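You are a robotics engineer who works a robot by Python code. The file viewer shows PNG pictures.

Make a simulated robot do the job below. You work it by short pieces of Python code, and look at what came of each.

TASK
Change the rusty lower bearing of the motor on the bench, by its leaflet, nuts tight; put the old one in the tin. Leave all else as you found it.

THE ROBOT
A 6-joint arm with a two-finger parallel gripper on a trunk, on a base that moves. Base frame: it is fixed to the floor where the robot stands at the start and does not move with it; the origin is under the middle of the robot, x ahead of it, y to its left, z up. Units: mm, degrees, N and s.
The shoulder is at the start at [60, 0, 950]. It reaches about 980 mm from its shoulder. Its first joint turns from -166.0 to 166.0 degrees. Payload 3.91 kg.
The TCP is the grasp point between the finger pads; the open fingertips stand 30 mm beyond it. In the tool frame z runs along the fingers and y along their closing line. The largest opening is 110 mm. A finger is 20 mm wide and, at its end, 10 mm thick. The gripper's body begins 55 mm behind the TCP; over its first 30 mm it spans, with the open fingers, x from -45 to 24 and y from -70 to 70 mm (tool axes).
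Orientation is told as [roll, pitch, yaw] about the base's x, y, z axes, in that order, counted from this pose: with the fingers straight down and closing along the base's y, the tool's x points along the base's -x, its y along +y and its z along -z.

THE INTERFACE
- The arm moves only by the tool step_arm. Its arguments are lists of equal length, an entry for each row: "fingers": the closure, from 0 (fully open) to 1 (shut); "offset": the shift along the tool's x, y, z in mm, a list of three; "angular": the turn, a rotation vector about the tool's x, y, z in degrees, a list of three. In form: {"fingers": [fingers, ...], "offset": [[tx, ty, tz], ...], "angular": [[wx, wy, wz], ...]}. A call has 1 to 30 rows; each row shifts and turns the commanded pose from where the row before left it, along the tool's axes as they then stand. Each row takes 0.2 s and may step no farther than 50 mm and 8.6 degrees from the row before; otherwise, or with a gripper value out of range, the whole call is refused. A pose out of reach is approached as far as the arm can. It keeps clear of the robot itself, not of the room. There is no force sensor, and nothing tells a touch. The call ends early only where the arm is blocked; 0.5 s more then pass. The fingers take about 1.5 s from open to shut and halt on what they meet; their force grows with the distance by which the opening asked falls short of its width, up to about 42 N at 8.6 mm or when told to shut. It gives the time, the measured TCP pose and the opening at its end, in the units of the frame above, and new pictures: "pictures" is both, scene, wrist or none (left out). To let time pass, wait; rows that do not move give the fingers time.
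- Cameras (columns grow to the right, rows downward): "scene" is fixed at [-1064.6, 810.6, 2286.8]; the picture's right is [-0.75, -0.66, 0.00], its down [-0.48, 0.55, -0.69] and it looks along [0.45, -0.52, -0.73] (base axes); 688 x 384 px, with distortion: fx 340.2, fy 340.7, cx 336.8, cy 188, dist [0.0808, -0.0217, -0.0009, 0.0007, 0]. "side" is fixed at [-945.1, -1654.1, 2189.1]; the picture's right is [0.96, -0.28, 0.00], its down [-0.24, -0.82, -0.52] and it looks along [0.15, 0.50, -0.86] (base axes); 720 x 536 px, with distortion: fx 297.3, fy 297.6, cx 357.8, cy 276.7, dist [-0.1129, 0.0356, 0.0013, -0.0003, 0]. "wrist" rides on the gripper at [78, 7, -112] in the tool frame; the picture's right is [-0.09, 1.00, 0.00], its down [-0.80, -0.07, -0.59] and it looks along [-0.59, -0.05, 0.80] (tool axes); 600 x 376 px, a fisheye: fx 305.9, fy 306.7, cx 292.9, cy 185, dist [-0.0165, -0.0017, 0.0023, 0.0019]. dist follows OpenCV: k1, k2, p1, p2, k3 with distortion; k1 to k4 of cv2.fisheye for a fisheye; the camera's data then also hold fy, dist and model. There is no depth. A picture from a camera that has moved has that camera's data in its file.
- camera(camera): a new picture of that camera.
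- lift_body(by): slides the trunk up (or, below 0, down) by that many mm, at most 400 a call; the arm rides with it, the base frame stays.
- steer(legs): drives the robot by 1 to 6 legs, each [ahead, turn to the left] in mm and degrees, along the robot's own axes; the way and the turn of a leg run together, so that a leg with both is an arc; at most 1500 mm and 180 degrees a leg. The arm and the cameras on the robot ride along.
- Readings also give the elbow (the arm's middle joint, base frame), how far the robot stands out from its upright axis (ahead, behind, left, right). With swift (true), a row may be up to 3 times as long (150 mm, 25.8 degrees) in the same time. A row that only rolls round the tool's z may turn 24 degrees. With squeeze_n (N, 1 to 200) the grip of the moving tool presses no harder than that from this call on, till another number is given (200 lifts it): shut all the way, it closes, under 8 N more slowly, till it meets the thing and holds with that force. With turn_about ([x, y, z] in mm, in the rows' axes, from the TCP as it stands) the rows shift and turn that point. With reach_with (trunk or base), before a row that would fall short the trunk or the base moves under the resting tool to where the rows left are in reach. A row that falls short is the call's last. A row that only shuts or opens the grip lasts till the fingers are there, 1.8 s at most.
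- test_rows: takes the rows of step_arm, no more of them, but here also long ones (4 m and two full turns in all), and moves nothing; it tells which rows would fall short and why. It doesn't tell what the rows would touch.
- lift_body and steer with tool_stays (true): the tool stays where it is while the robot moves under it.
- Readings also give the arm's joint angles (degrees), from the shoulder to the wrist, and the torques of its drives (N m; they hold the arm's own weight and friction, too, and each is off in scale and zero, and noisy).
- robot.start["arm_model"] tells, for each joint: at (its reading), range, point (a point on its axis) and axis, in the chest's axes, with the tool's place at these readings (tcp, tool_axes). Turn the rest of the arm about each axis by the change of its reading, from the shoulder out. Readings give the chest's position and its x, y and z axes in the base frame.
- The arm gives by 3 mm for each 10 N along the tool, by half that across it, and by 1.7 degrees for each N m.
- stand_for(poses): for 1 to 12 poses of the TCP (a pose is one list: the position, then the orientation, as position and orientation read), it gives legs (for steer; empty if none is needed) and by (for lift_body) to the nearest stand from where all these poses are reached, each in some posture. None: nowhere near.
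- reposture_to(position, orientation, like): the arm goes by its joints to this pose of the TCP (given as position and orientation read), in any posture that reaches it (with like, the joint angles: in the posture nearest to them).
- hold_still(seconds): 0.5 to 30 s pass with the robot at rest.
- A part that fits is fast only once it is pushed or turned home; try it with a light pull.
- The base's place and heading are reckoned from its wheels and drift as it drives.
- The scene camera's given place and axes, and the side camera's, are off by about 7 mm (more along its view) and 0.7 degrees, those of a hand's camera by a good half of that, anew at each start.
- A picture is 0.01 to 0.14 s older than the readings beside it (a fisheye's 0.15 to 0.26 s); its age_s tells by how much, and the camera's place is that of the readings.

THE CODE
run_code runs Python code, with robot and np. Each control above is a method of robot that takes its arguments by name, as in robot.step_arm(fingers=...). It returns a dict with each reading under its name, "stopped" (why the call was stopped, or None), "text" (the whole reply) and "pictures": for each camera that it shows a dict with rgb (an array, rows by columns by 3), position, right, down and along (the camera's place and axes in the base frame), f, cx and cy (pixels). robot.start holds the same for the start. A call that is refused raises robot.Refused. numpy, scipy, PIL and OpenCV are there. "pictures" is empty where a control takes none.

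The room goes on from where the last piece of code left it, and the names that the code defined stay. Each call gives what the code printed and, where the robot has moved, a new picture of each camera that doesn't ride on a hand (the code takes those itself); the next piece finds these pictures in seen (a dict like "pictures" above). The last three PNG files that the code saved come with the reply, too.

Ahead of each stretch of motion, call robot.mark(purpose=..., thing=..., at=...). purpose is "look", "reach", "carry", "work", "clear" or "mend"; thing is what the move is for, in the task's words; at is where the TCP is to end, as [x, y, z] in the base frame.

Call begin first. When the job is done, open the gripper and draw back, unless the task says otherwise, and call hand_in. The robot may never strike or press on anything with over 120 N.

Request:
begin()

```text
The code runs in /workdir/runs/start0.
clock: 0.0
position: [398.7, 60.0, 1099.5]
orientation: [0.0, -0.1, 0.0]
opening: 110.1
joint angles: [-10.0, -8.9, 0.0, 112.0, 0.0, 76.9, 10.0]
joint torques: [0.12, -8.43, -0.39, -9.36, 0.03, 0.08, 0.05]
elbow: [38.0, -2.4, 1349.9]
trunk travel left (down, up): [-375.0, 235.0]
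robot x, y, heading: [-1.2, -1.6, 0.0]
stands out: [444.0, 260.0, 263.0, 263.0]
chest position: [-0.3, 1.4, 949.8]
chest axes: [[1.0, 0.0, 0.0], [0.0, 1.0, 0.0], [0.0, 0.0, 1.0]]
at 0 s; pictures: scene, side
```

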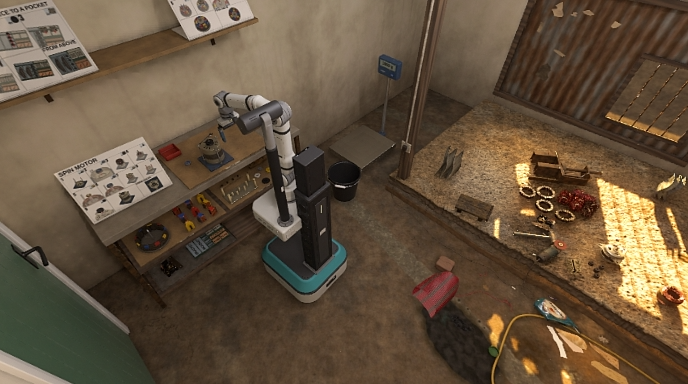

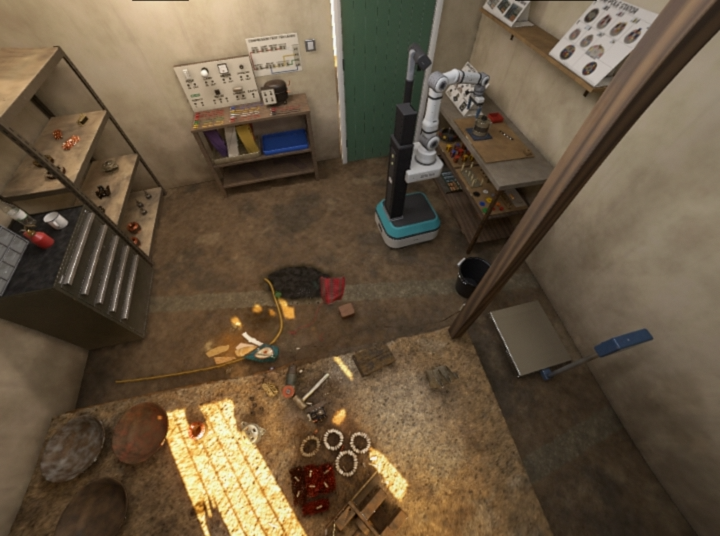

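```python
from PIL import Image
import cv2, json
print({k:v for k,v in robot.start.items() if k not in('pictures','text')})
w=robot.camera(camera='wrist')
print(w['text'])
p=w['pictures']['wrist']
print({k:v for k,v in p.items() if k!='rgb'})
Image.fromarray(p['rgb']).resize((1500,940),Image.LANCZOS).save('w.png')
s=robot.start['pictures']['scene']
Image.fromarray(s['rgb'][100:300,30:300]).resize((1620,1200),Image.LANCZOS).save('s.png')
s=robot.start['pictures']['side']
Image.fromarray(s['rgb'][50:230,410:570]).resize((1120,1260),Image.LANCZOS).save('d.png')
```

```text
{'stopped': None, 'clock': 0.0, 'position': [398.7, 60.0, 1099.5], 'orientation': [0.0, -0.1, 0.0], 'opening': 110.1, 'joint angles': [-10.0, -8.9, 0.0, 112.0, 0.0, 76.9, 10.0], 'joint torques': [0.12, -8.43, -0.39, -9.36, 0.03, 0.08, 0.05], 'elbow': [38.0, -2.4, 1349.9], 'trunk travel left (down, up)': [-375.0, 235.0], 'robot x, y, heading': [-1.2, -1.6, 0.0], 'stands out': [444.0, 260.0, 263.0, 263.0], 'chest position': [-0.3, 1.4, 949.8], 'chest axes': [[1.0, 0.0, 0.0], [0.0, 1.0, 0.0], [0.0, 0.0, 1.0]], 'arm_model': {'at': [-10.04, -8.89, 0.0, 112.02, 0.0, 76.87, 10.03], 'range': [[-164.0, 164.0], [-84.0, 118.0], [0.0, 0.0], [2.0, 147.0], [-164.0, 164.0], [-115.0, 115.0], [-172.0, 172.0]], 'point': [[60.0, 0.0, -159.8], [60.0, 0.0, 0.2], [41.7, -3.3, 118.7], [35.9, -4.3, 401.2], [157.8, 17.3, 411.1], [399.1, 60.0, 354.0], [399.1, 60.0, 284.0]], 'axis': [[0.0, 0.0, -1.0], [-0.1743, 0.9847, 0.0], [0.0, 0.0, 0.0], [-0.1743, 0.9847, 0.0], [0.959, 0.1697, -0.2271], [-0.1743, 0.9847, -0.0001], [0.0001, 0.0, -1.0]], 'slides': [False, False, False, False, False, False, False], 'tcp': [399.1, 60.0, 149.0], 'tool_axes': [[-1.0, -0.0001, -0.0001], [-0.0001, 1.0, 0.0], [0.0001, 0.0, -1.0]]}}
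taken
{'position': array([ 321.8,   65.8, 1210.2]), 'right': array([ 0.0886,  0.996 , -0.    ]), 'down': array([ 0.8007, -0.0713,  0.5948]), 'along': array([ 0.5924, -0.0528, -0.8039]), 'f': 305.9, 'cx': 292.9, 'cy': 185.0, 'fy': 306.7, 'dist': array([-0.0165, -0.0017,  0.0023,  0.0019]), 'model': 'fisheye', 'age_s': 0.224}
at 0 s; pictures: w.png, s.png, d.png
```

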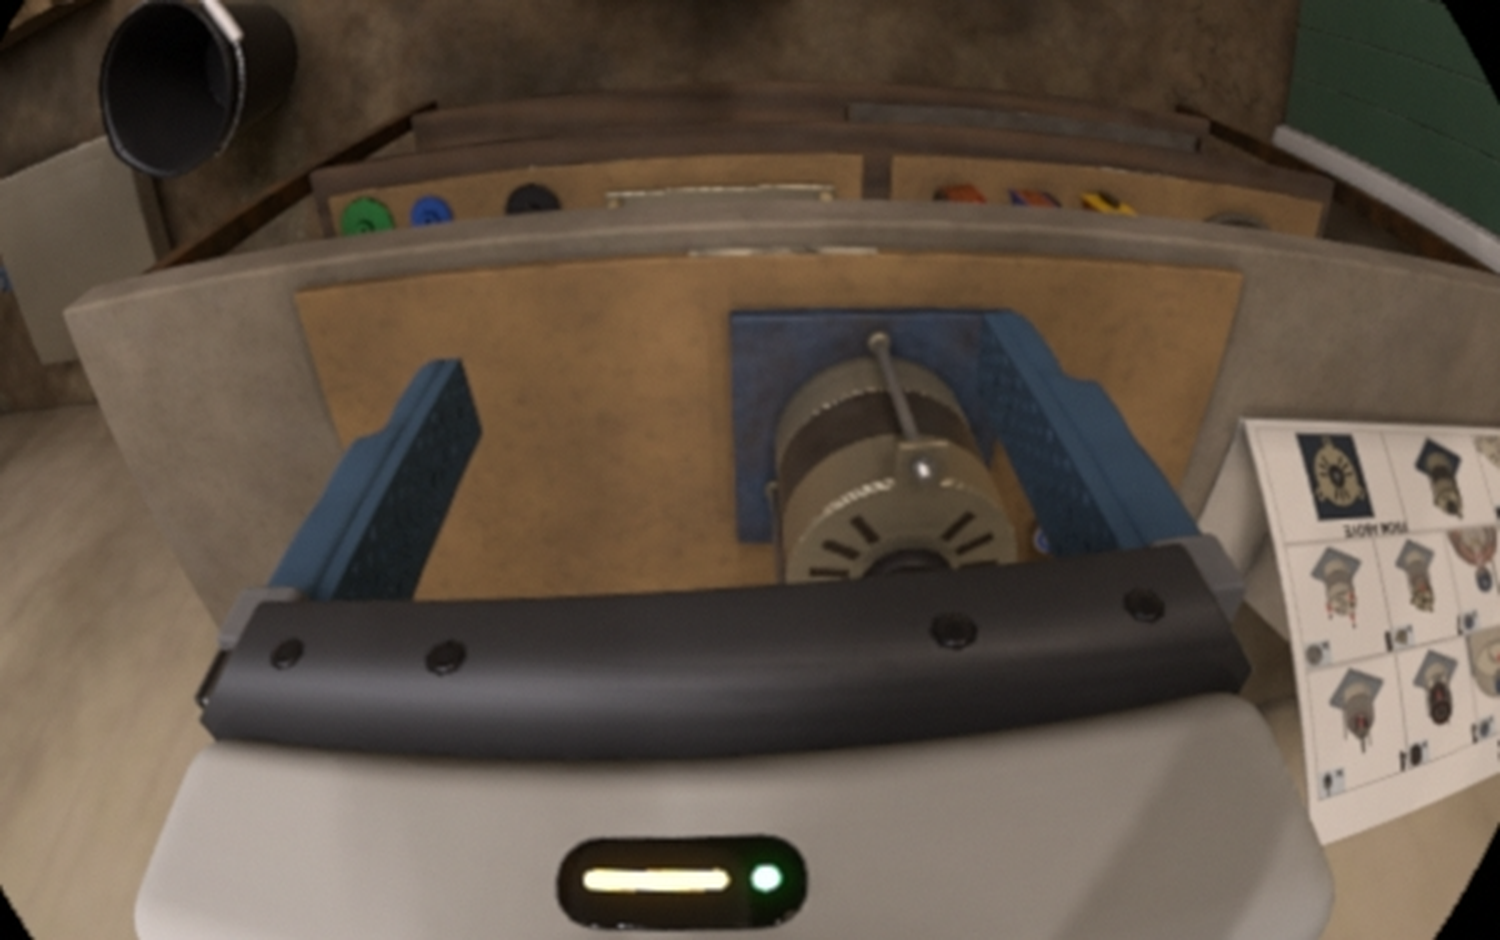

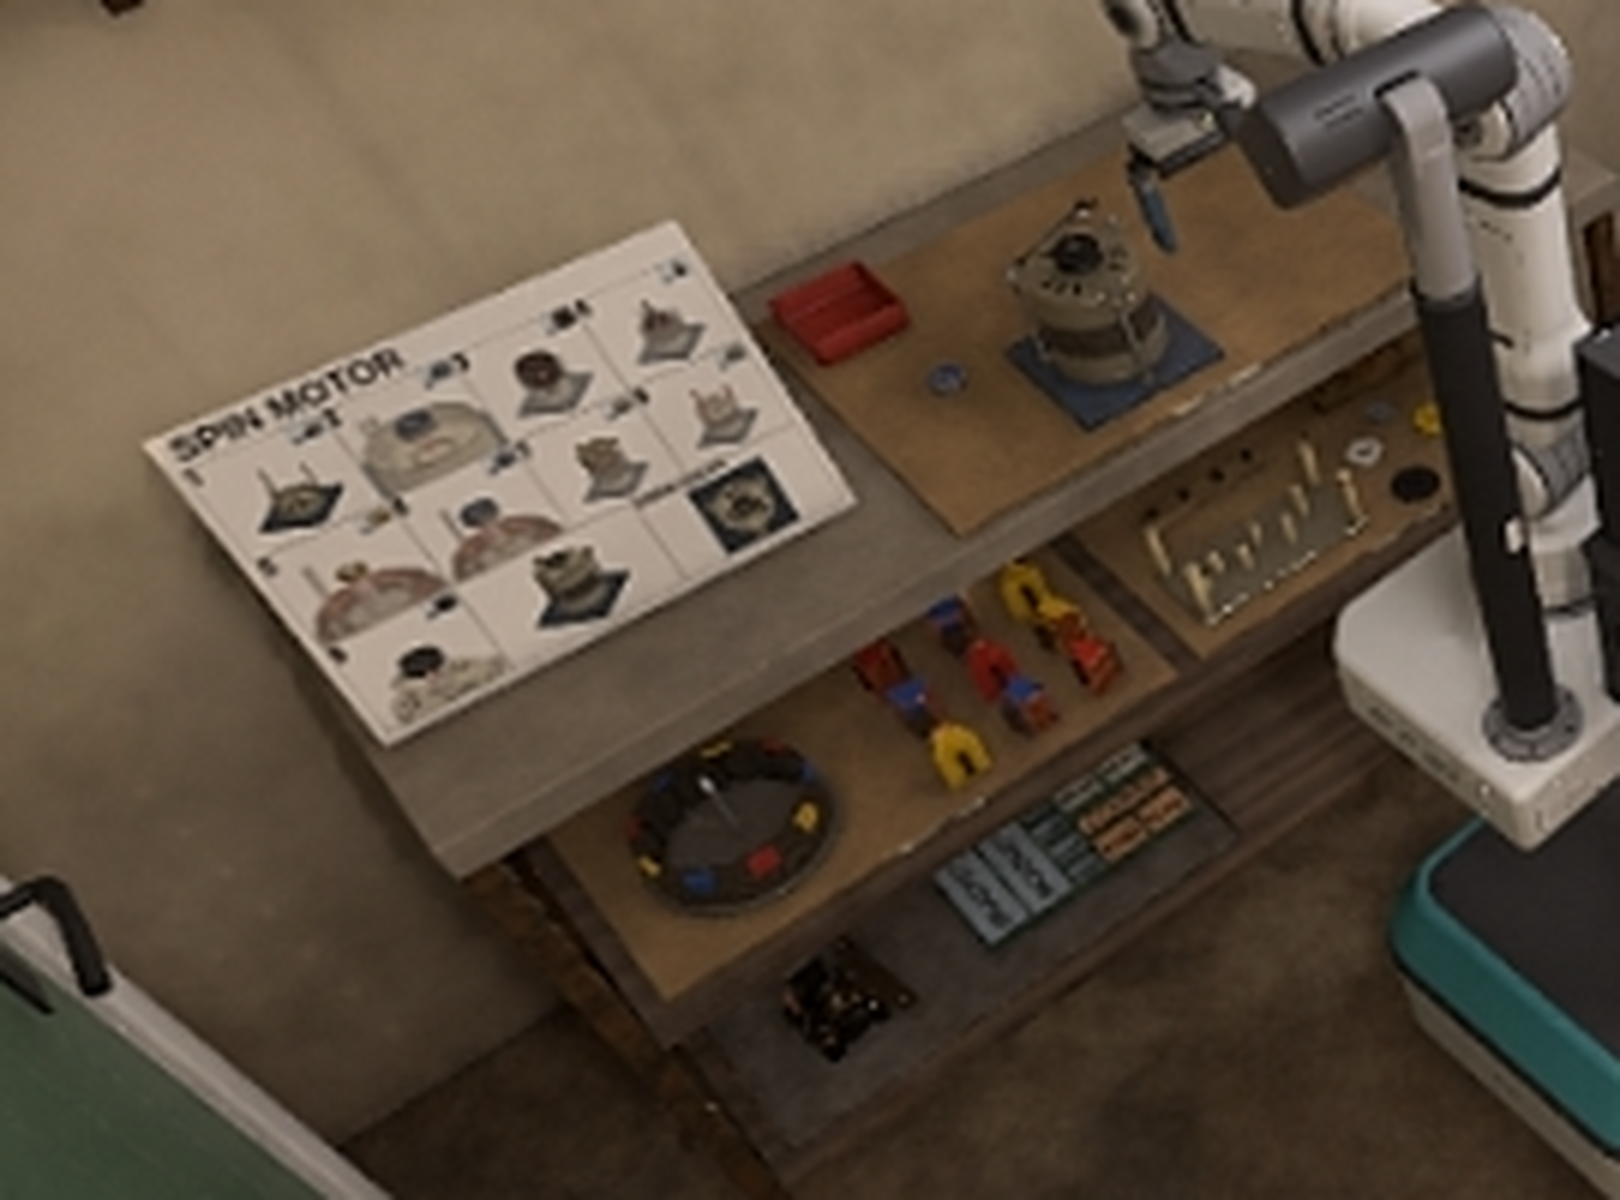

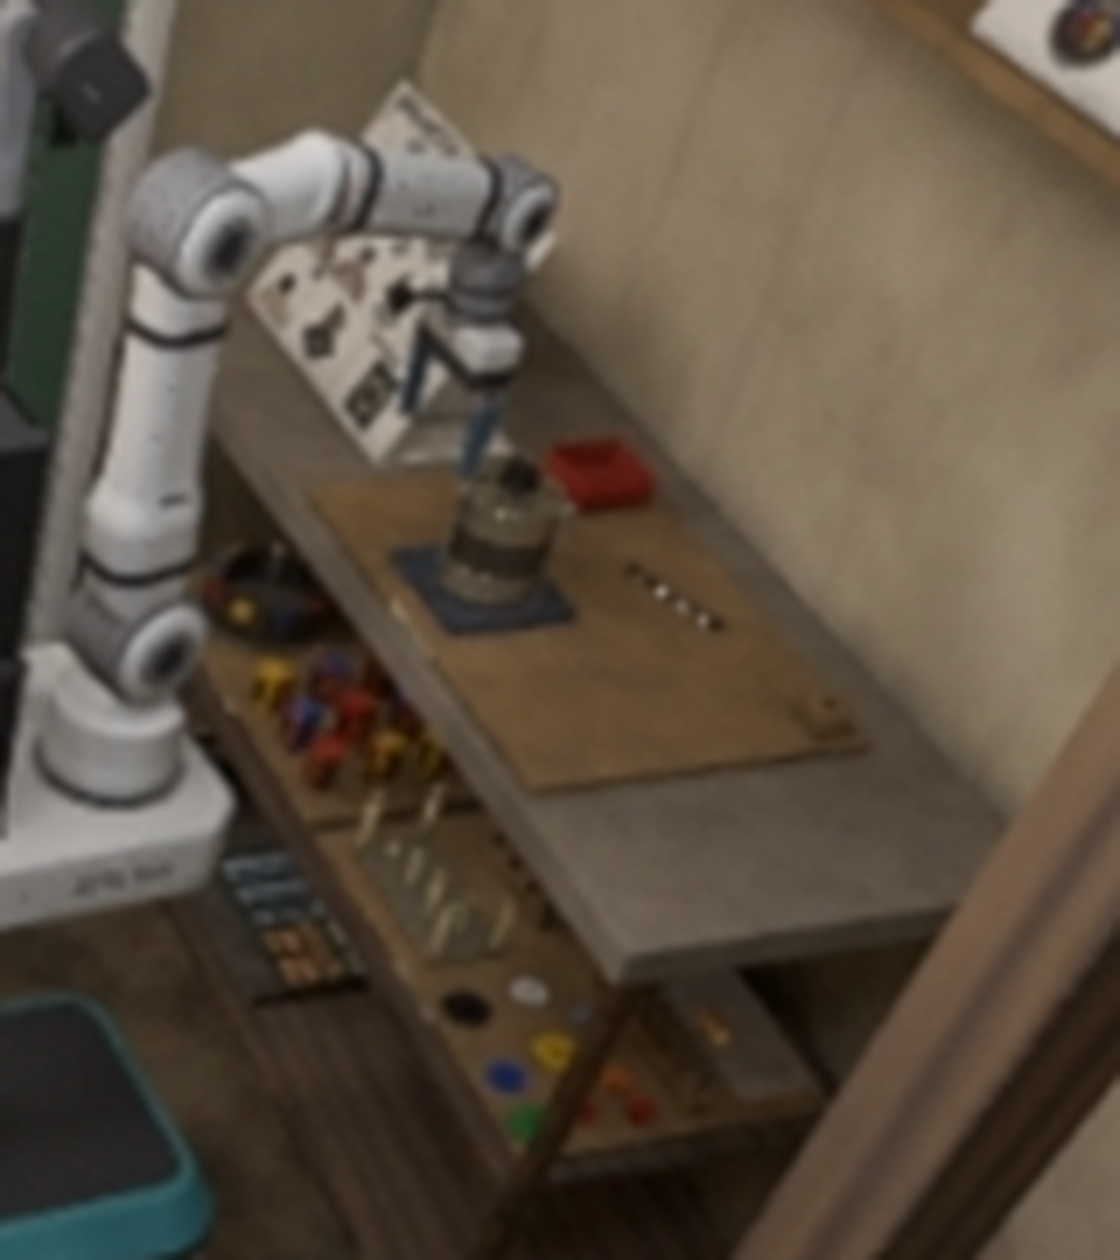

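```python
from scipy.spatial.transform import Rotation as Rot
import pickle
def Rcam(p): return np.array([p['right'],p['down'],p['along']],float)
def Kof(p): return np.array([[p['f'],0,p['cx']],[0,p.get('fy',p['f']),p['cy']],[0,0,1.]])
def ray(p,uv):
    uv=np.array(uv,float).reshape(-1,1,2)
    if p.get('model')=='fisheye':
        d=np.array(p['dist'],float)
        xy=(uv[:,0]-[p['cx'],p['cy']])/[p['f'],p['fy']]
        td=np.linalg.norm(xy,axis=1); t=td.copy()
        for i in range(20): t=td/(1+d[0]*t**2+d[1]*t**4+d[2]*t**6+d[3]*t**8)
        v=np.c_[xy/np.maximum(td,1e-9)[:,None]*np.sin(t)[:,None],np.cos(t)]
    else:
        n=cv2.undistortPoints(uv,Kof(p),np.array(p['dist'],float))[:,0]
        v=np.c_[n,np.ones(len(n))]; v/=np.linalg.norm(v,axis=1)[:,None]
    return (v@Rcam(p)).squeeze()
def proj(p,X):
    X=np.array(X,float).reshape(-1,3); c=(X-p['position'])@Rcam(p).T
    if p.get('model')=='fisheye':
        d=p['dist']; r=np.linalg.norm(c[:,:2],axis=1); t=np.arctan2(r,c[:,2])
        td=t*(1+d[0]*t**2+d[1]*t**4+d[2]*t**6+d[3]*t**8)
        uv=c[:,:2]/np.maximum(r,1e-9)[:,None]*td[:,None]*[p['f'],p['fy']]+[p['cx'],p['cy']]
    else:
        uv=cv2.projectPoints(c,np.zeros(3),np.zeros(3),Kof(p),np.array(p['dist'],float))[0][:,0]
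    return uv.squeeze()
def onz(p,uv,z):
    v=ray(p,uv).reshape(-1,3); o=np.array(p['position'],float)
    return (o+v*((z-o[2])/v[:,2])[:,None]).squeeze()
def tri(obs):
    A=np.zeros((3,3));b=np.zeros(3)
    for p,uv in obs:
        v=ray(p,uv);M=np.eye(3)-np.outer(v,v);A+=M;b+=M@np.array(p['position'],float)
    X=np.linalg.solve(A,b)
    return X,[np.round(proj(p,X)-uv,1) for p,uv in obs]
np.set_printoptions(precision=1,suppress=True,linewidth=160)
S0=robot.start['pictures']['scene'];D0=robot.start['pictures']['side'];W0=p
print({k:v for k,v in S0.items() if k!='rgb'})
sc=lambda x,y:(30+x/6-.5,100+y/6-.5)
sd=lambda x,y:(410+x/7-.5,50+y/7-.5)
ww=lambda x,y:(x/2.5-.5,y/2.5-.5)
print('mat FL',tri([(S0,sc(960,535)),(D0,sd(308,484)),(W0,ww(1243,272))]))
print('mat FR',tri([(D0,sd(532,792)),(W0,ww(297,291))]))
print('base FR',tri([(S0,sc(1224,352)),(D0,sd(452,632)),(W0,ww(731,314))]))
print('motor top',tri([(S0,sc(1078,247)),(D0,sd(518,470))]))
print('leaf BR',tri([(S0,sc(856,503)),(D0,sd(378,460)),(W0,ww(1243,421))]))
print('leaf TR',tri([(S0,sc(672,222)),(W0,ww(1320,842))]))
print('leaf TL',tri([(S0,sc(142,443)),(D0,sd(405,82))]))
print('leaf BL',tri([(S0,sc(390,745)),(D0,sd(247,295))]))
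print('tin',tri([(S0,sc(838,305)),(D0,sd(600,465))]))
```

```text
{'position': array([-1064.6,   810.6,  2286.8]), 'right': array([-0.8, -0.7,  0. ]), 'down': array([-0.5,  0.5, -0.7]), 'along': array([ 0.5, -0.5, -0.7]), 'f': 340.2, 'cx': 336.8, 'cy': 188.0, 'fy': 340.7, 'dist': array([ 0.1, -0. , -0. ,  0. ,  0. ]), 'model': 'radial', 'age_s': 0.112}
mat FL (array([466.3, 350.1, 856.4]), [array([-1., -1.]), array([0.1, 0.9]), array([ 2.5, -3.6])])
mat FR (array([ 448. , -201.6,  840.4]), [array([-0.1,  0. ]), array([-0.1,  0.6])])
base FR (array([478.3,  40.4, 867. ]), [array([-1.7,  0.1]), array([-0.2, -0.1]), array([-8.3, -3. ])])
motor top (array([ 550. ,  108.1, 1007.8]), [array([-0.1, -0.1]), array([-0.1,  0.1])])
leaf BR (array([580. , 388.1, 851.1]), [array([-0.5, -0.9]), array([-0.1,  0.9]), array([ 2.6, -0.9])])
leaf TR (array([ 723.6,  381.1, 1096.4]), [array([0.4, 1.2]), array([-0.5,  4.1])])
leaf TL (array([ 756.8,  791.8, 1106.6]), [array([-0.5, -0.5]), array([-0.3,  0.3])])
leaf BL (array([604.4, 799.2, 853.6]), [array([-0.7, -0.8]), array([-0.4,  0.5])])
tin (array([794.4, 262. , 895.6]), [array([-0.3, -0.4]), array([-0.3,  0.3])])
at 0 s; pictures: none, as the robot has not moved
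```

```python
R0=np.diag([-1.,1,-1])
def Rof(o): return Rot.from_euler('xyz',o,degrees=True).as_matrix()@R0
def Oof(R): return Rot.from_matrix(R@R0.T).as_euler('xyz',degrees=True)
class St: pass
st=St(); st.P=np.array(robot.start['position'],float); st.R=Rof(robot.start['orientation']); st.f=0.0; st.last=robot.start
PICS={}
def show(r):
    print('t',r['clock'],'pos',r['position'],'ori',r['orientation'],'open',r['opening'],'stopped',r['stopped'])
    print('  cmd',st.P,Oof(st.R),' q',r['joint angles'],' tq',r['joint torques'],'chest',r['chest position'])
def rows_of(poses,P=None,R=None):
    P=st.P.copy() if P is None else P; R=st.R.copy() if R is None else R
    F=[];O=[];A=[]
    for (p,r,f) in poses:
        O.append([float(x) for x in R.T@(p-P)]);A.append([float(x) for x in Rot.from_matrix(R.T@r).as_rotvec(degrees=True)]);F.append(float(np.clip(f,0,1)))
        P=p;R=r
    return dict(fingers=F,offset=O,angular=A)
def run(poses,pictures='none',quiet=False,**kw):
    r=None
    for i in range(0,len(poses),30):
        ch=poses[i:i+30]
        r=robot.step_arm(**rows_of(ch),pictures=pictures if i+30>=len(poses) else 'none',**kw)
        st.P,st.R,st.f=ch[-1][0].copy(),ch[-1][1].copy(),ch[-1][2]; st.last=r
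        if r['stopped']:
            print('STOPPED',r['text']); break
    if not quiet: show(r)
    return r
def path(wps,v=40,w=7.5,blend=25,ease=True):
    """wps: list of (pos, ori or None, fingers or None[, speed]); corners are rounded, ends eased"""
    Ps=[st.P.copy()];Os=[Oof(st.R)];Fs=[st.f];V=[]
    for wp in wps:
        Ps.append(np.array(wp[0],float) if wp[0] is not None else Ps[-1].copy())
        Os.append(np.array(wp[1],float) if wp[1] is not None else Os[-1].copy())
        Fs.append(wp[2] if len(wp)>2 and wp[2] is not None else Fs[-1]); V.append(wp[3] if len(wp)>3 else v)
    X=np.c_[np.array(Ps),np.array(Os),np.array(Fs)]
    T=[0]
    for i in range(1,len(X)):
        ang=np.linalg.norm(X[i,3:6]-X[i-1,3:6])
        T.append(T[-1]+max(np.linalg.norm(X[i,:3]-X[i-1,:3])/V[i-1],ang/w,abs(X[i,6]-X[i-1,6])*6,1e-3))
    T=np.array(T); h=0.6 if ease else 0.0
    n=int(np.ceil(T[-1]+2*h-1e-6)); out=[]
    for k in range(1,n+1):
        t=-h+k*(T[-1]+2*h)/n
        ts=t+np.linspace(-h,h,13)
        x=np.array([np.interp(ts,T,X[:,j]).mean() for j in range(7)])
        out.append((x[:3],Rof(x[3:6]),x[6]))
    return out
def go(wps,pictures='none',v=40,w=7.5,ease=True,**kw): return run(path(wps,v=v,w=w,ease=ease),pictures=pictures,**kw)
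def test(poses):
    r=robot.test_rows(**rows_of(poses[:30])); print(r['text'])
def wpic(name,scale=2.5,rot=True,fn='w.png'):
    p=robot.camera(camera='wrist')['pictures']['wrist']; p=dict(p); p['tcp']=np.array(st.last['position']);p['ori']=np.array(st.last['orientation']);p['opening']=st.last['opening']; PICS[name]=p
    im=Image.fromarray(p['rgb'])
    if rot: im=im.rotate(180)
    im.resize((int(600*scale),int(376*scale)),Image.LANCZOS).save(fn); return p
PICS['W0']=W0
ps=path([([450,330,1115],[0,-20,0],0),([545,585,1080],[0,-37,0],0)])
test(ps)
robot.mark(purpose='look',thing='leaflet',at=[545,585,1080])
r=run(ps)
p=wpic('L1')
```

```text
every row is in reach
t 3.5 pos [545.1, 586.4, 1077.1] ori [-0.3, -36.7, 0.1] open 110.1 stopped None
  cmd [ 545.  585. 1080.] [  0. -37.   0.]  q [-58.2, 47.5, 0.0, 40.5, -32.1, 73.4, 62.4]  tq [0.69, -32.28, -0.1, -9.94, -0.87, -0.4, 0.07] chest [-0.1, 1.4, 949.9]
at 4 s; pictures: scene, side, w.png
```

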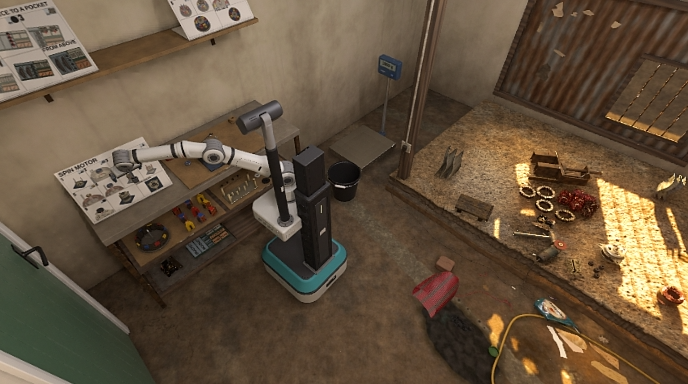

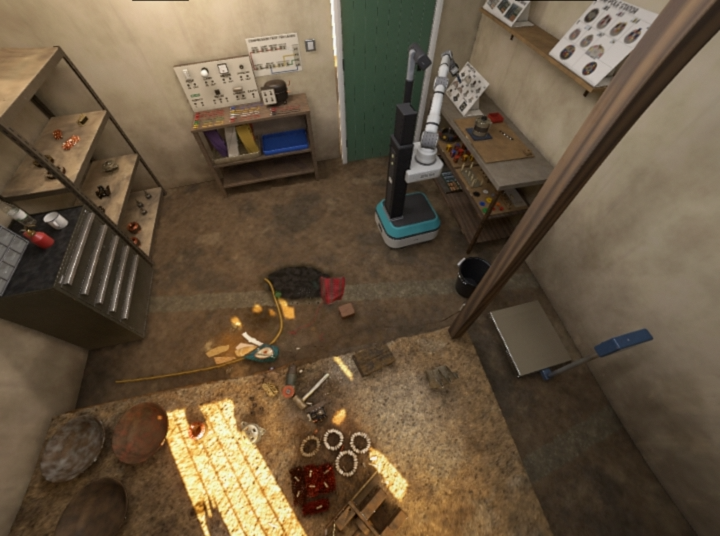

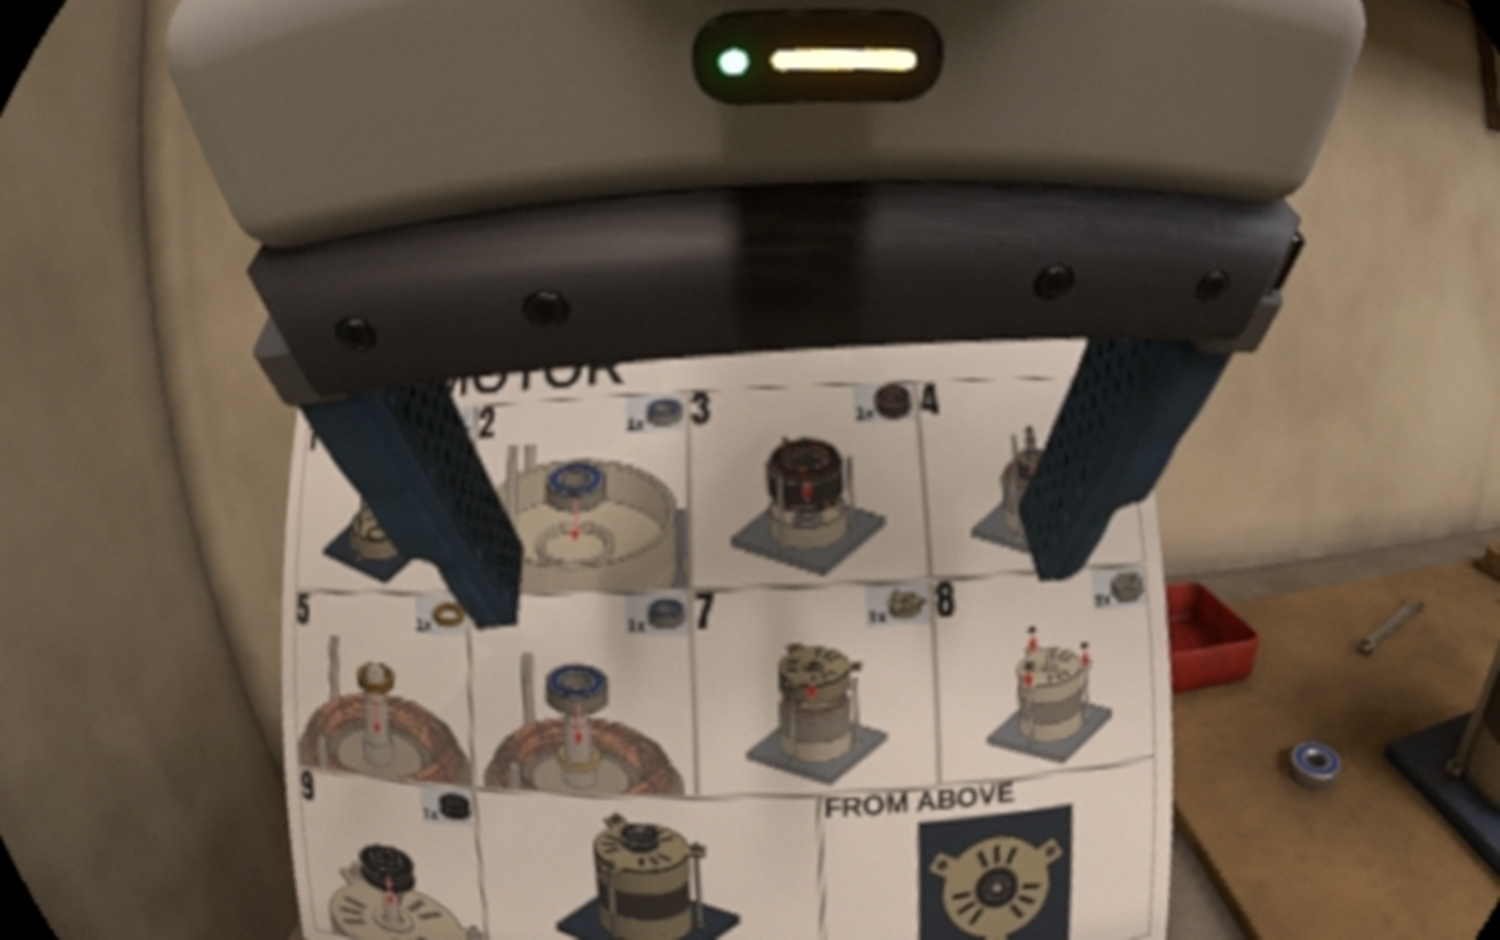

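```python
def crop(p,box,scale,fn,rot=True):
    # box in the rotated picture's pixels
    im=Image.fromarray(p['rgb'])
    if rot: im=im.rotate(180)
    im=im.crop(box); im.resize((int(im.width*scale),int(im.height*scale)),Image.BICUBIC).save(fn)
def avgpic(name,n=6):
    ps=[robot.camera(camera='wrist')['pictures']['wrist'] for i in range(n)]
    p=dict(ps[-1]); a=np.array([q['rgb'] for q in ps],float); p['rgb']=a.mean(0).round().astype(np.uint8)
    p['tcp']=np.array(st.last['position']);p['ori']=np.array(st.last['orientation']);p['opening']=st.last['opening']; PICS[name]=p
    return p,a.std(0).mean()
p,s=avgpic('L1');print(s)
crop(p,(110,140,300,330),6.5,'a.png');crop(p,(270,140,470,330),6.5,'b.png');crop(p,(110,290,470,376),4.4,'c.png')
```

```text
5.434512672259757
at 4 s; pictures: a.png, b.png, c.png
```

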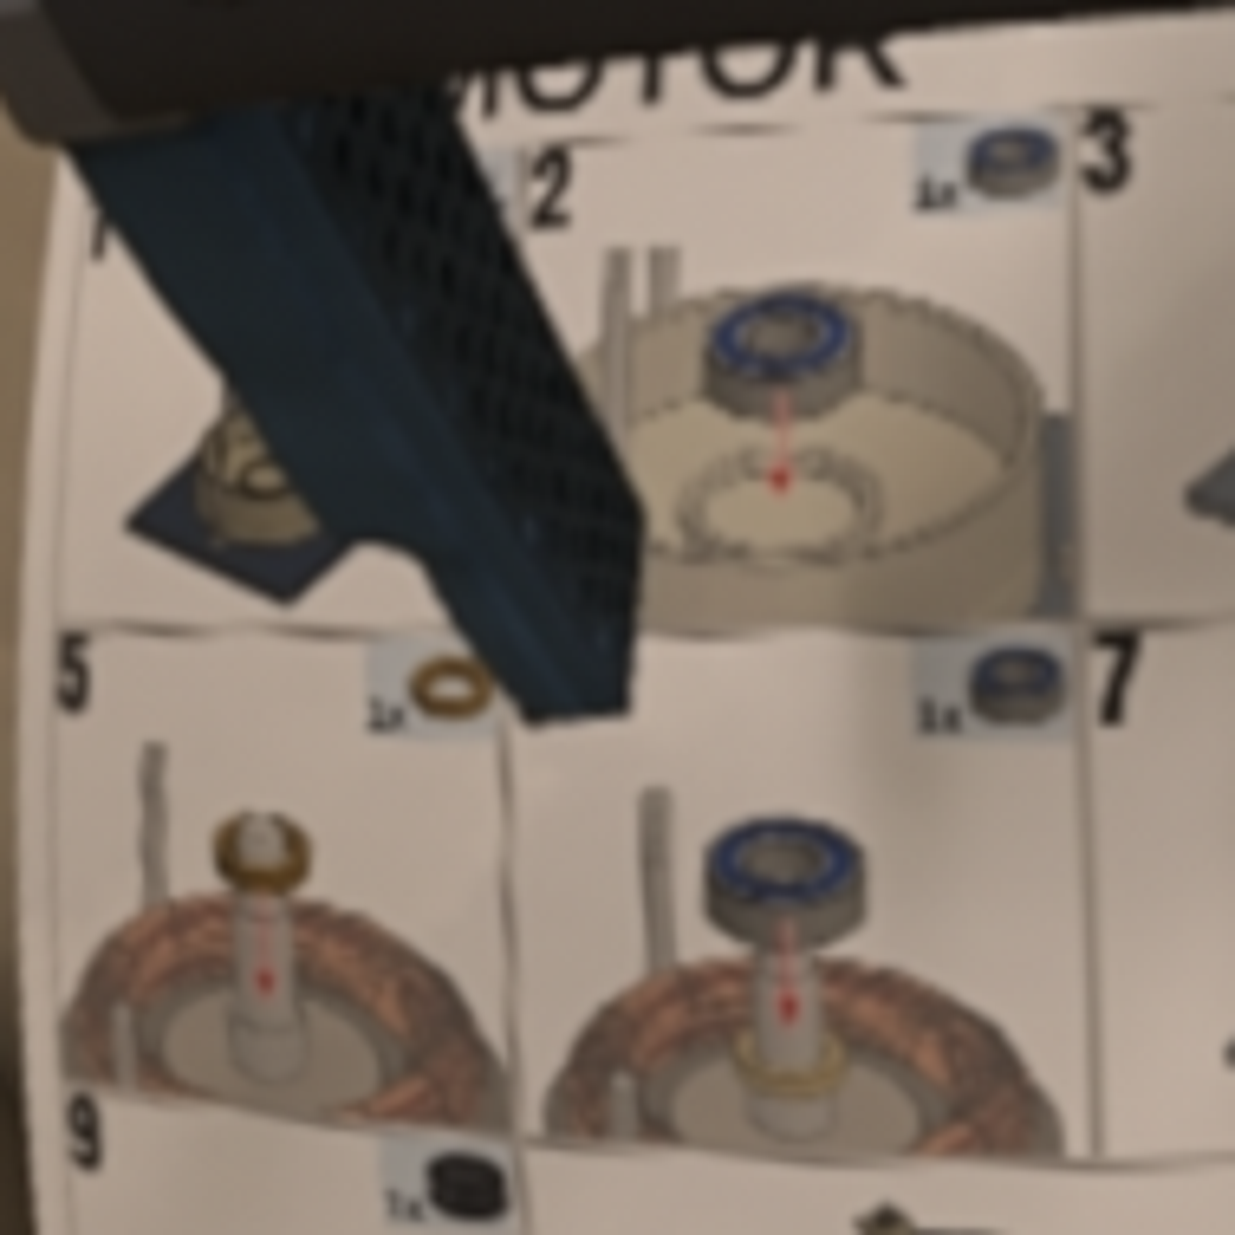

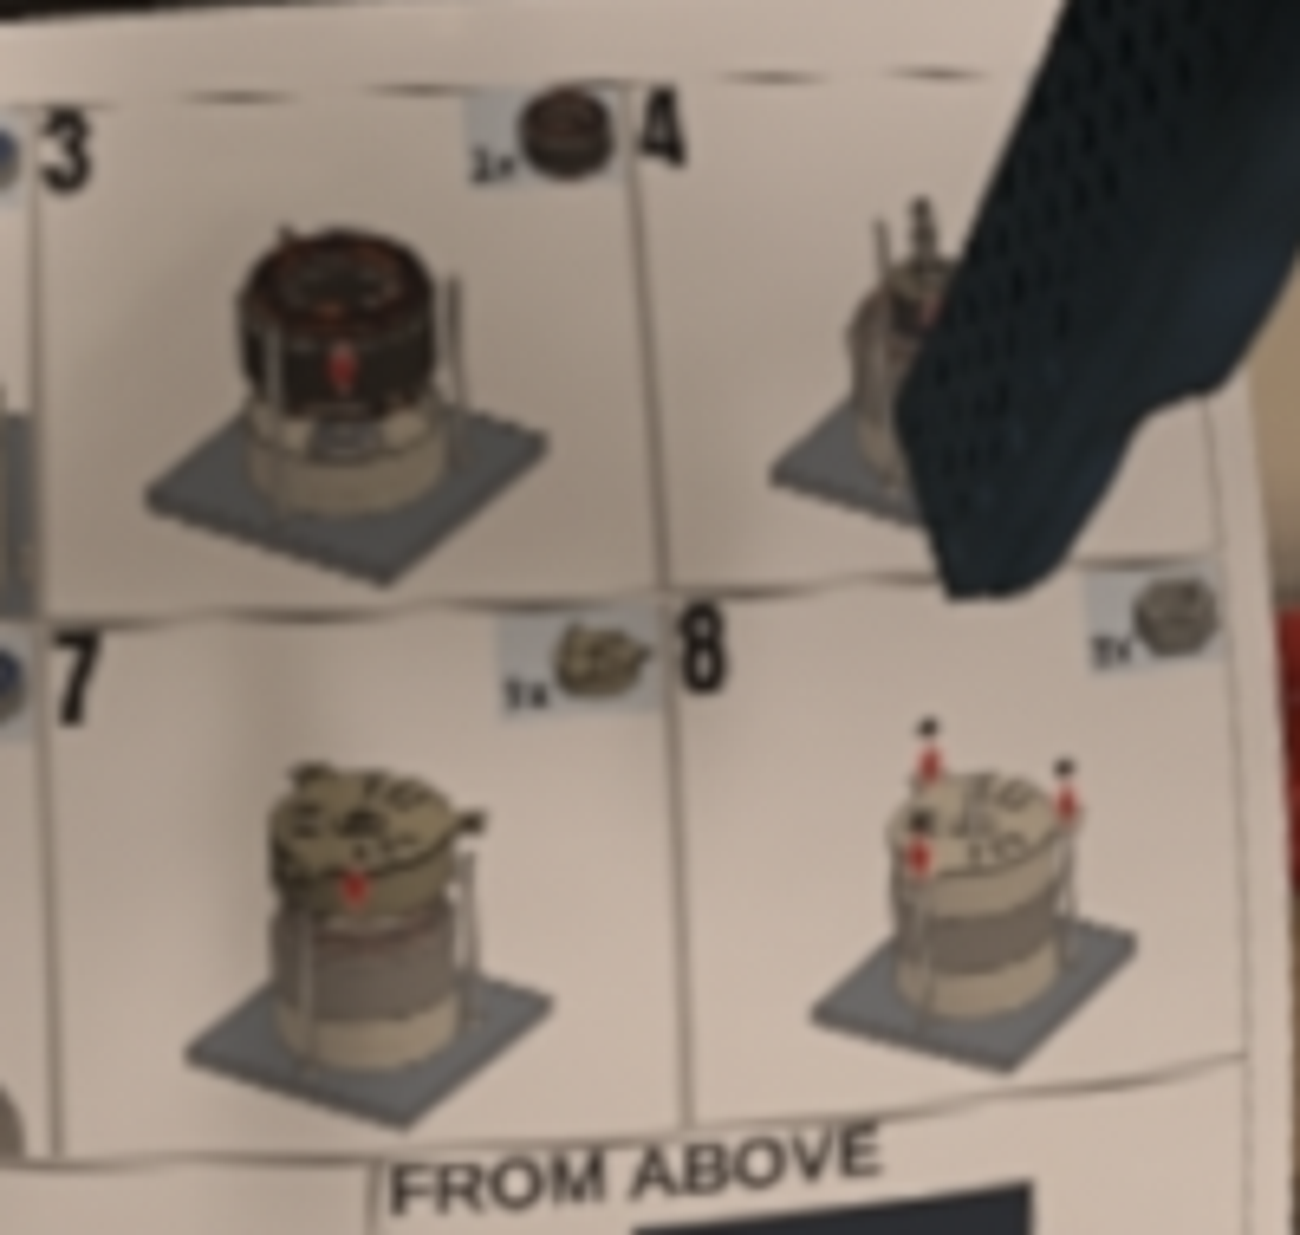

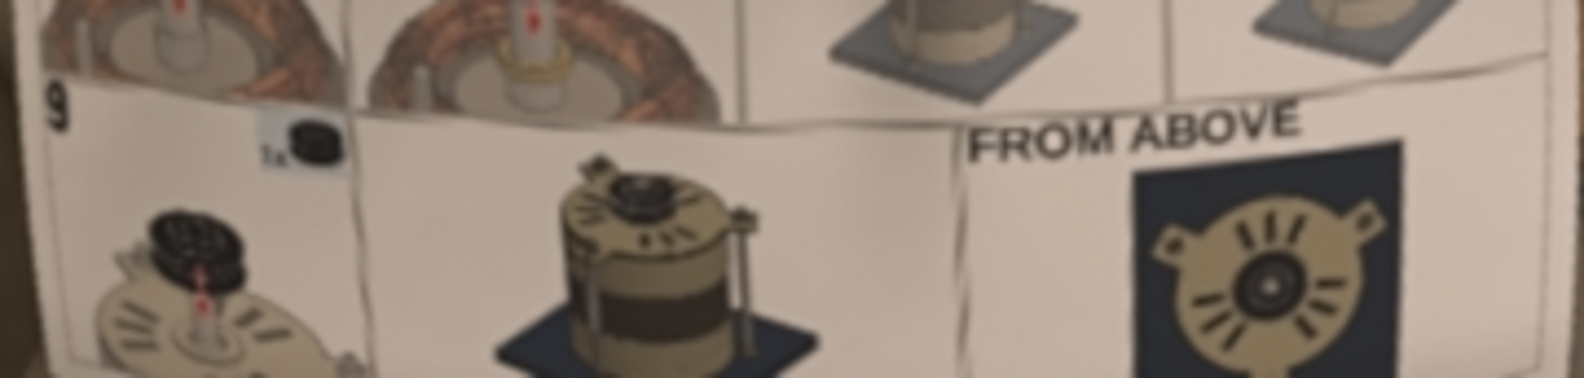

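```python
def uvw(x,y,scale=2.5,box=(0,0)):  # from shown (rotated) picture to raw pixel
    return np.array([599-(box[0]+(x+.5)/scale-.5),375-(box[1]+(y+.5)/scale-.5)])
p=PICS['L1']
print('bearing',onz(p,uvw(1315,758),862),'spanner',onz(p,uvw(1362,648),855),onz(p,uvw(1420,603),855),'block',onz(p,uvw(1490,555),860))
robot.mark(purpose='reach',thing='pulley',at=[555,215,1095])
r=go([([555,215,1095],[0,0,0],0)])
p,s=avgpic('A1')
crop(p,(0,0,600,376),2.5,'w.png')
crop(p,(230,130,520,376),4.5,'a.png')
```

```text
bearing [659.3 282.  862. ] spanner [755.7 143.5 855. ] [791.3  23.8 855. ] block [ 828.5 -155.7  860. ]
t 6.2 pos [553.5, 215.6, 1092.9] ori [0.1, 0.3, 0.1] open 110.1 stopped None
  cmd [ 555.  215. 1095.] [0. 0. 0.]  q [-23.4, 19.4, 0.0, 78.9, 0.2, 81.9, 23.2]  tq [-0.12, -20.6, -0.1, -9.92, -0.07, 0.16, 0.08] chest [-0.2, 1.5, 949.8]
at 6 s; pictures: scene, side, w.png, a.png
```

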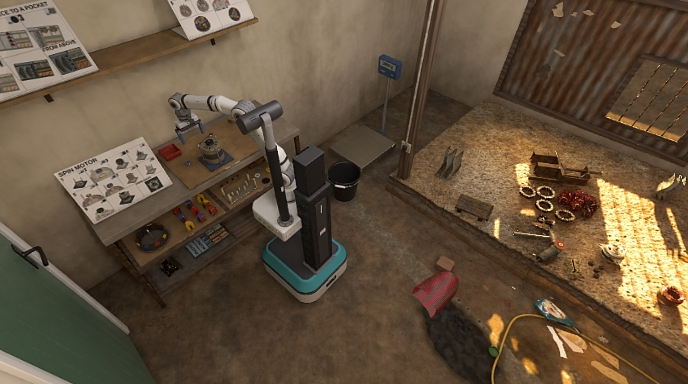

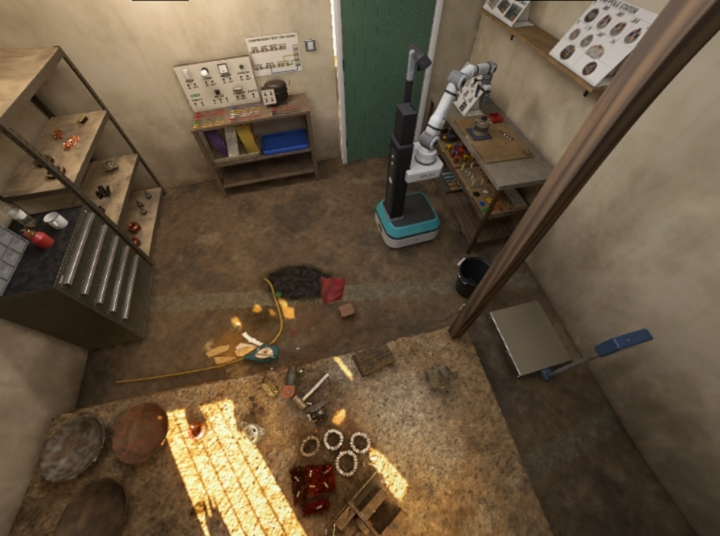

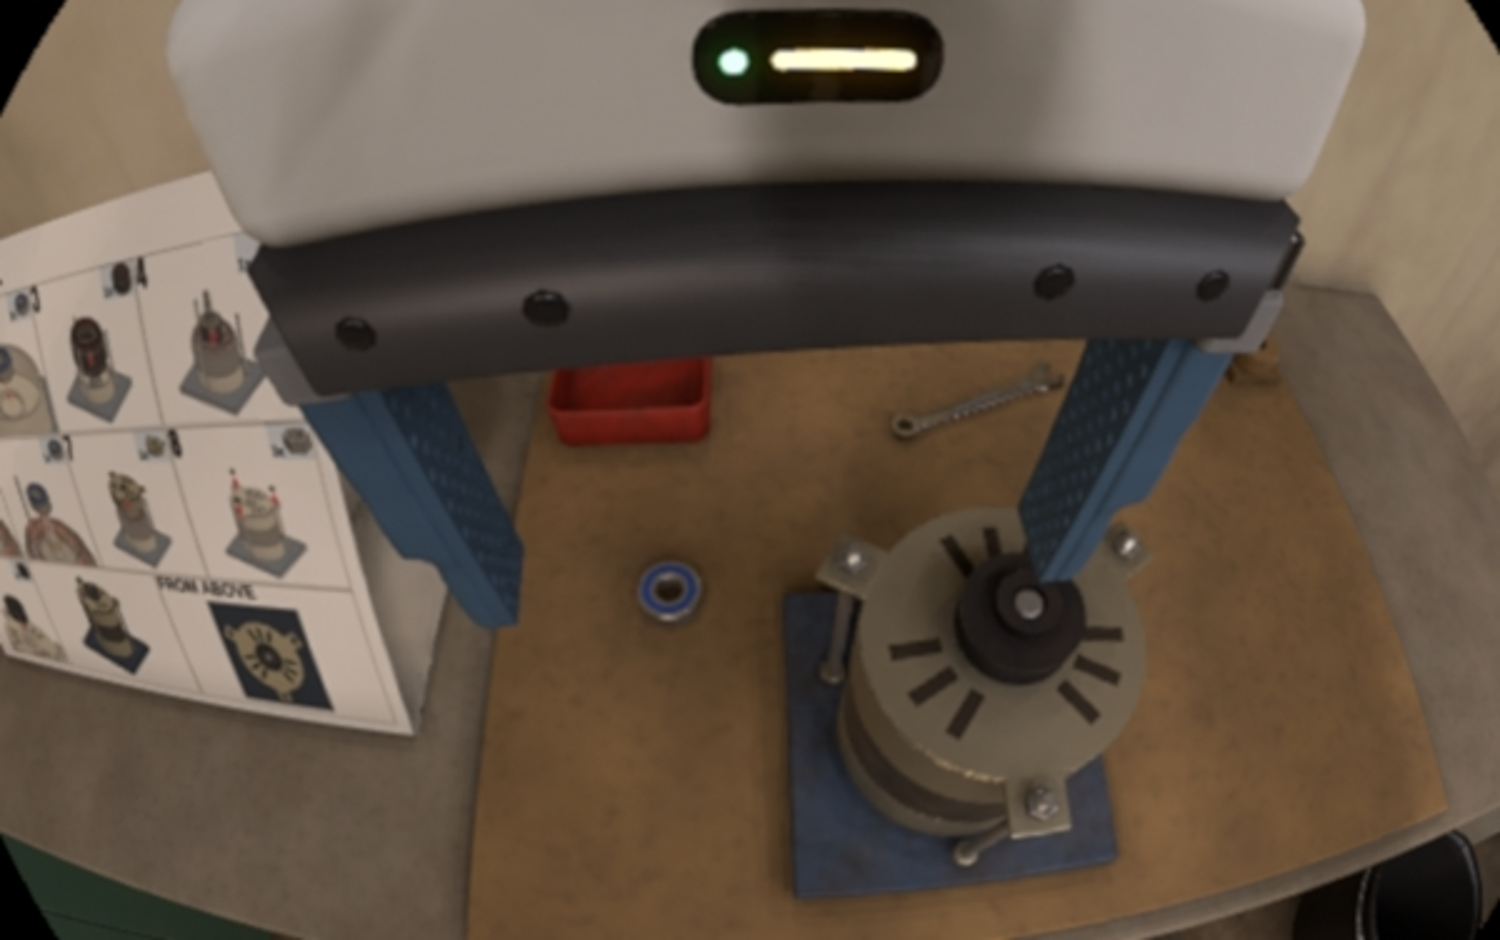

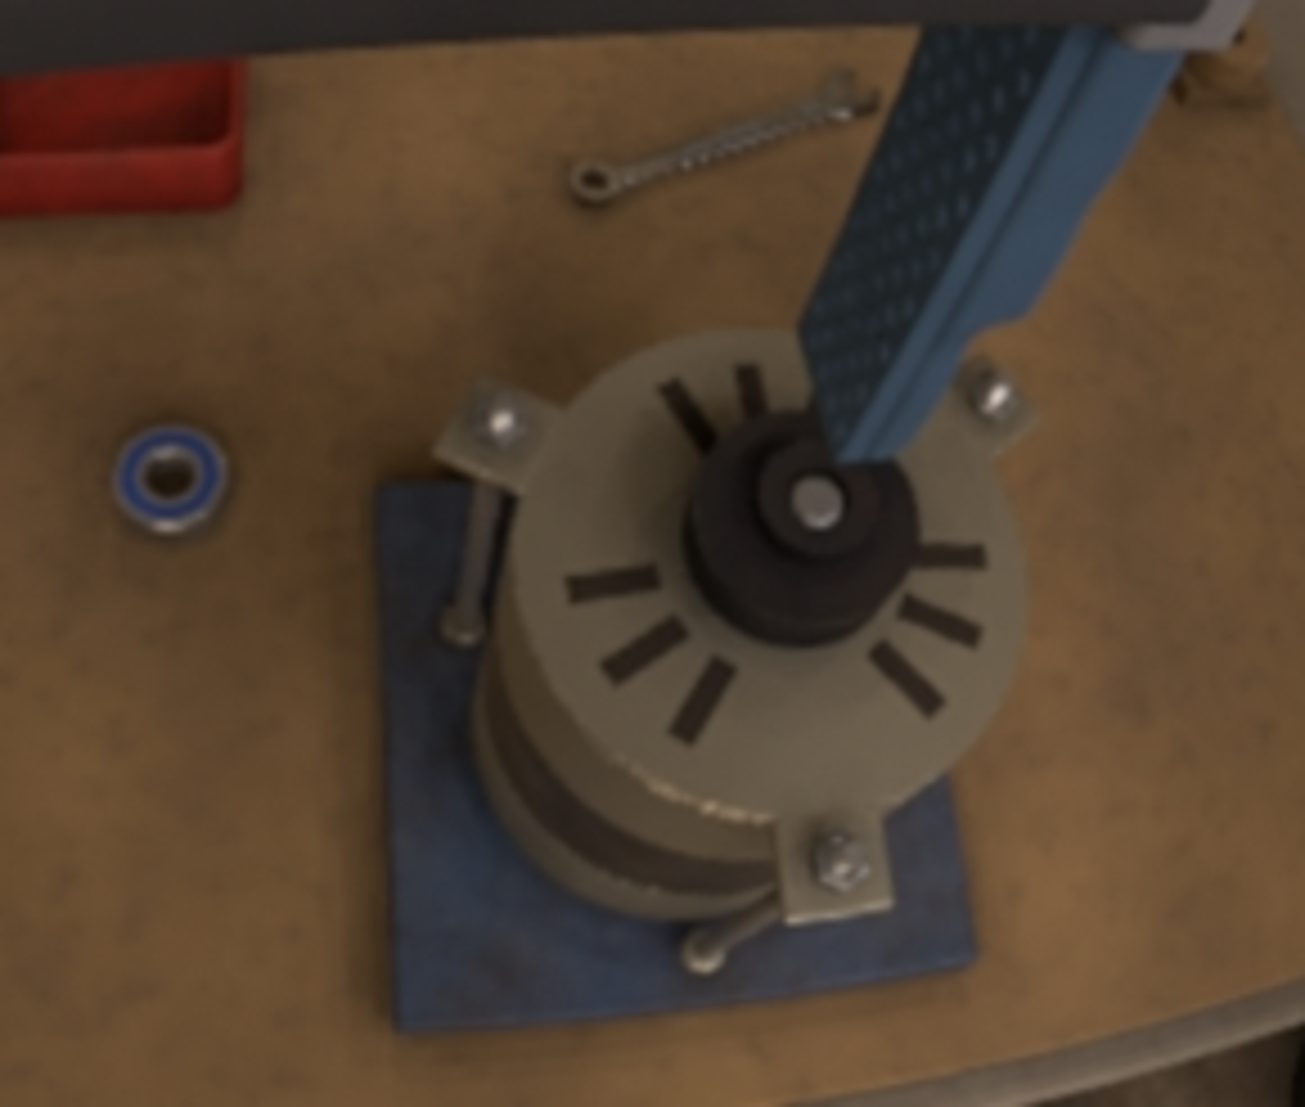

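```python
A1=PICS['A1'];L1=PICS['L1']
a1=lambda x,y:uvw(x,y,4.5,(230,130))
print('nutF',tri([(W0,ww(922,470)),(A1,a1(843,860))]))
print('studF',tri([(W0,ww(878,342)),(A1,a1(703,953))]))
print('plFR',tri([(W0,ww(731,314)),(A1,a1(972,958))]))
print('plBL',tri([(L1,uvw(1387,747)),(A1,a1(378,487))]))
print('studL',tri([(L1,uvw(1456,766)),(A1,a1(463,625))]))
print('bearing',tri([(L1,uvw(1316,758)),(A1,a1(169,475))]))
print('ring',tri([(L1,uvw(1364,647)),(A1,a1(594,180))]))
print('slot',tri([(W0,ww(968,515)),(A1,a1(683,740))]))
print('slot',tri([(W0,ww(858,517)),(A1,a1(937,709))]))
```

```text
nutF (array([514.4, 126.8, 962.9]), [array([-0.2,  0.2]), array([ 0.2, -0.3])])
studF (array([513.4, 125.9, 850.9]), [array([-0.2,  0.2]), array([ 0.1, -0.2])])
plFR (array([496.1,  48.2, 842. ]), [array([-0.6,  0.7]), array([ 0.6, -0.8])])
plBL (array([666.1, 194.8, 837.8]), [array([-0.4, -0.5]), array([0.3, 0.8])])
studL (array([616.3, 176.5, 848.5]), [array([-0.8, -0.9]), array([0.6, 1.5])])
bearing (array([674.9, 257.4, 841.4]), [array([-0.9, -1.3]), array([0.7, 1.8])])
ring (array([781.2, 105.8, 834.2]), [array([-0.3, -0.4]), array([0.3, 0.6])])
slot (array([544. , 151.2, 959.1]), [array([ 0.2, -0.3]), array([-0.3,  0.4])])
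slot (array([540.2, 100.1, 960.4]), [array([-0.5,  0.7]), array([ 0.6, -0.9])])
at 6 s; pictures: none, as the robot has not moved
```

```python
print('edge',onz(W0,[ww(750,220),ww(300,262),ww(1240,232),ww(750,254)],832))
print('block',onz(A1,uvw(1258,350),860),tri([(A1,uvw(1264,347)),(D0,sd(826,702))]))
print('tin',onz(A1,[uvw(553,408),uvw(708,403)],868),onz(A1,[uvw(562,443),uvw(706,438)],832))
print('shelves',tri([(W0,ww(313,172)),(D0,sd(533,1170))]))
for P in ([830,-155,1050],[800,270,930],[790,50,865]):
    r=robot.stand_for(poses=[P+[0,0,0]]);print(r['text'])
crop(A1,(470,110,540,170),14,'a.png')
s=seen['scene']
Image.fromarray(s['rgb'][90:310,140:360]).resize((1100,1100),Image.LANCZOS).save('s.png')
s=seen['side']
Image.fromarray(s['rgb'][50:260,360:570]).resize((1050,1050),Image.LANCZOS).save('d.png')
```

```text
edge [[ 446.7   63.2  832. ]
 [ 432.5 -198.2  832. ]
 [ 456.2  357.6  832. ]
 [ 465.7   61.6  832. ]]
block [ 816.2 -191.5  860. ] (array([ 809.1, -184. ,  877.5]), [array([-0.2,  2.6]), array([-0.6,  0.4])])
tin [[784.  323.1 868. ]
 [778.6 229.1 868. ]] [[786.  325.2 832. ]
 [781.5 232.4 832. ]]
shelves (array([ 454.4, -407.1,  475.7]), [array([-2. ,  6.4]), array([-2.4,  0.3])])
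legs: [[0.0, -26.6], [167.7, 0.0], [0.0, 26.6]]
by: 200.0
legs: [[0.0, 45.0], [212.1, 0.0], [0.0, -45.0]]
by: 100.0
legs: [[150.0, 0.0]]
by: 0.0
at 6 s; pictures: scene, side, a.png, s.png, d.png
```

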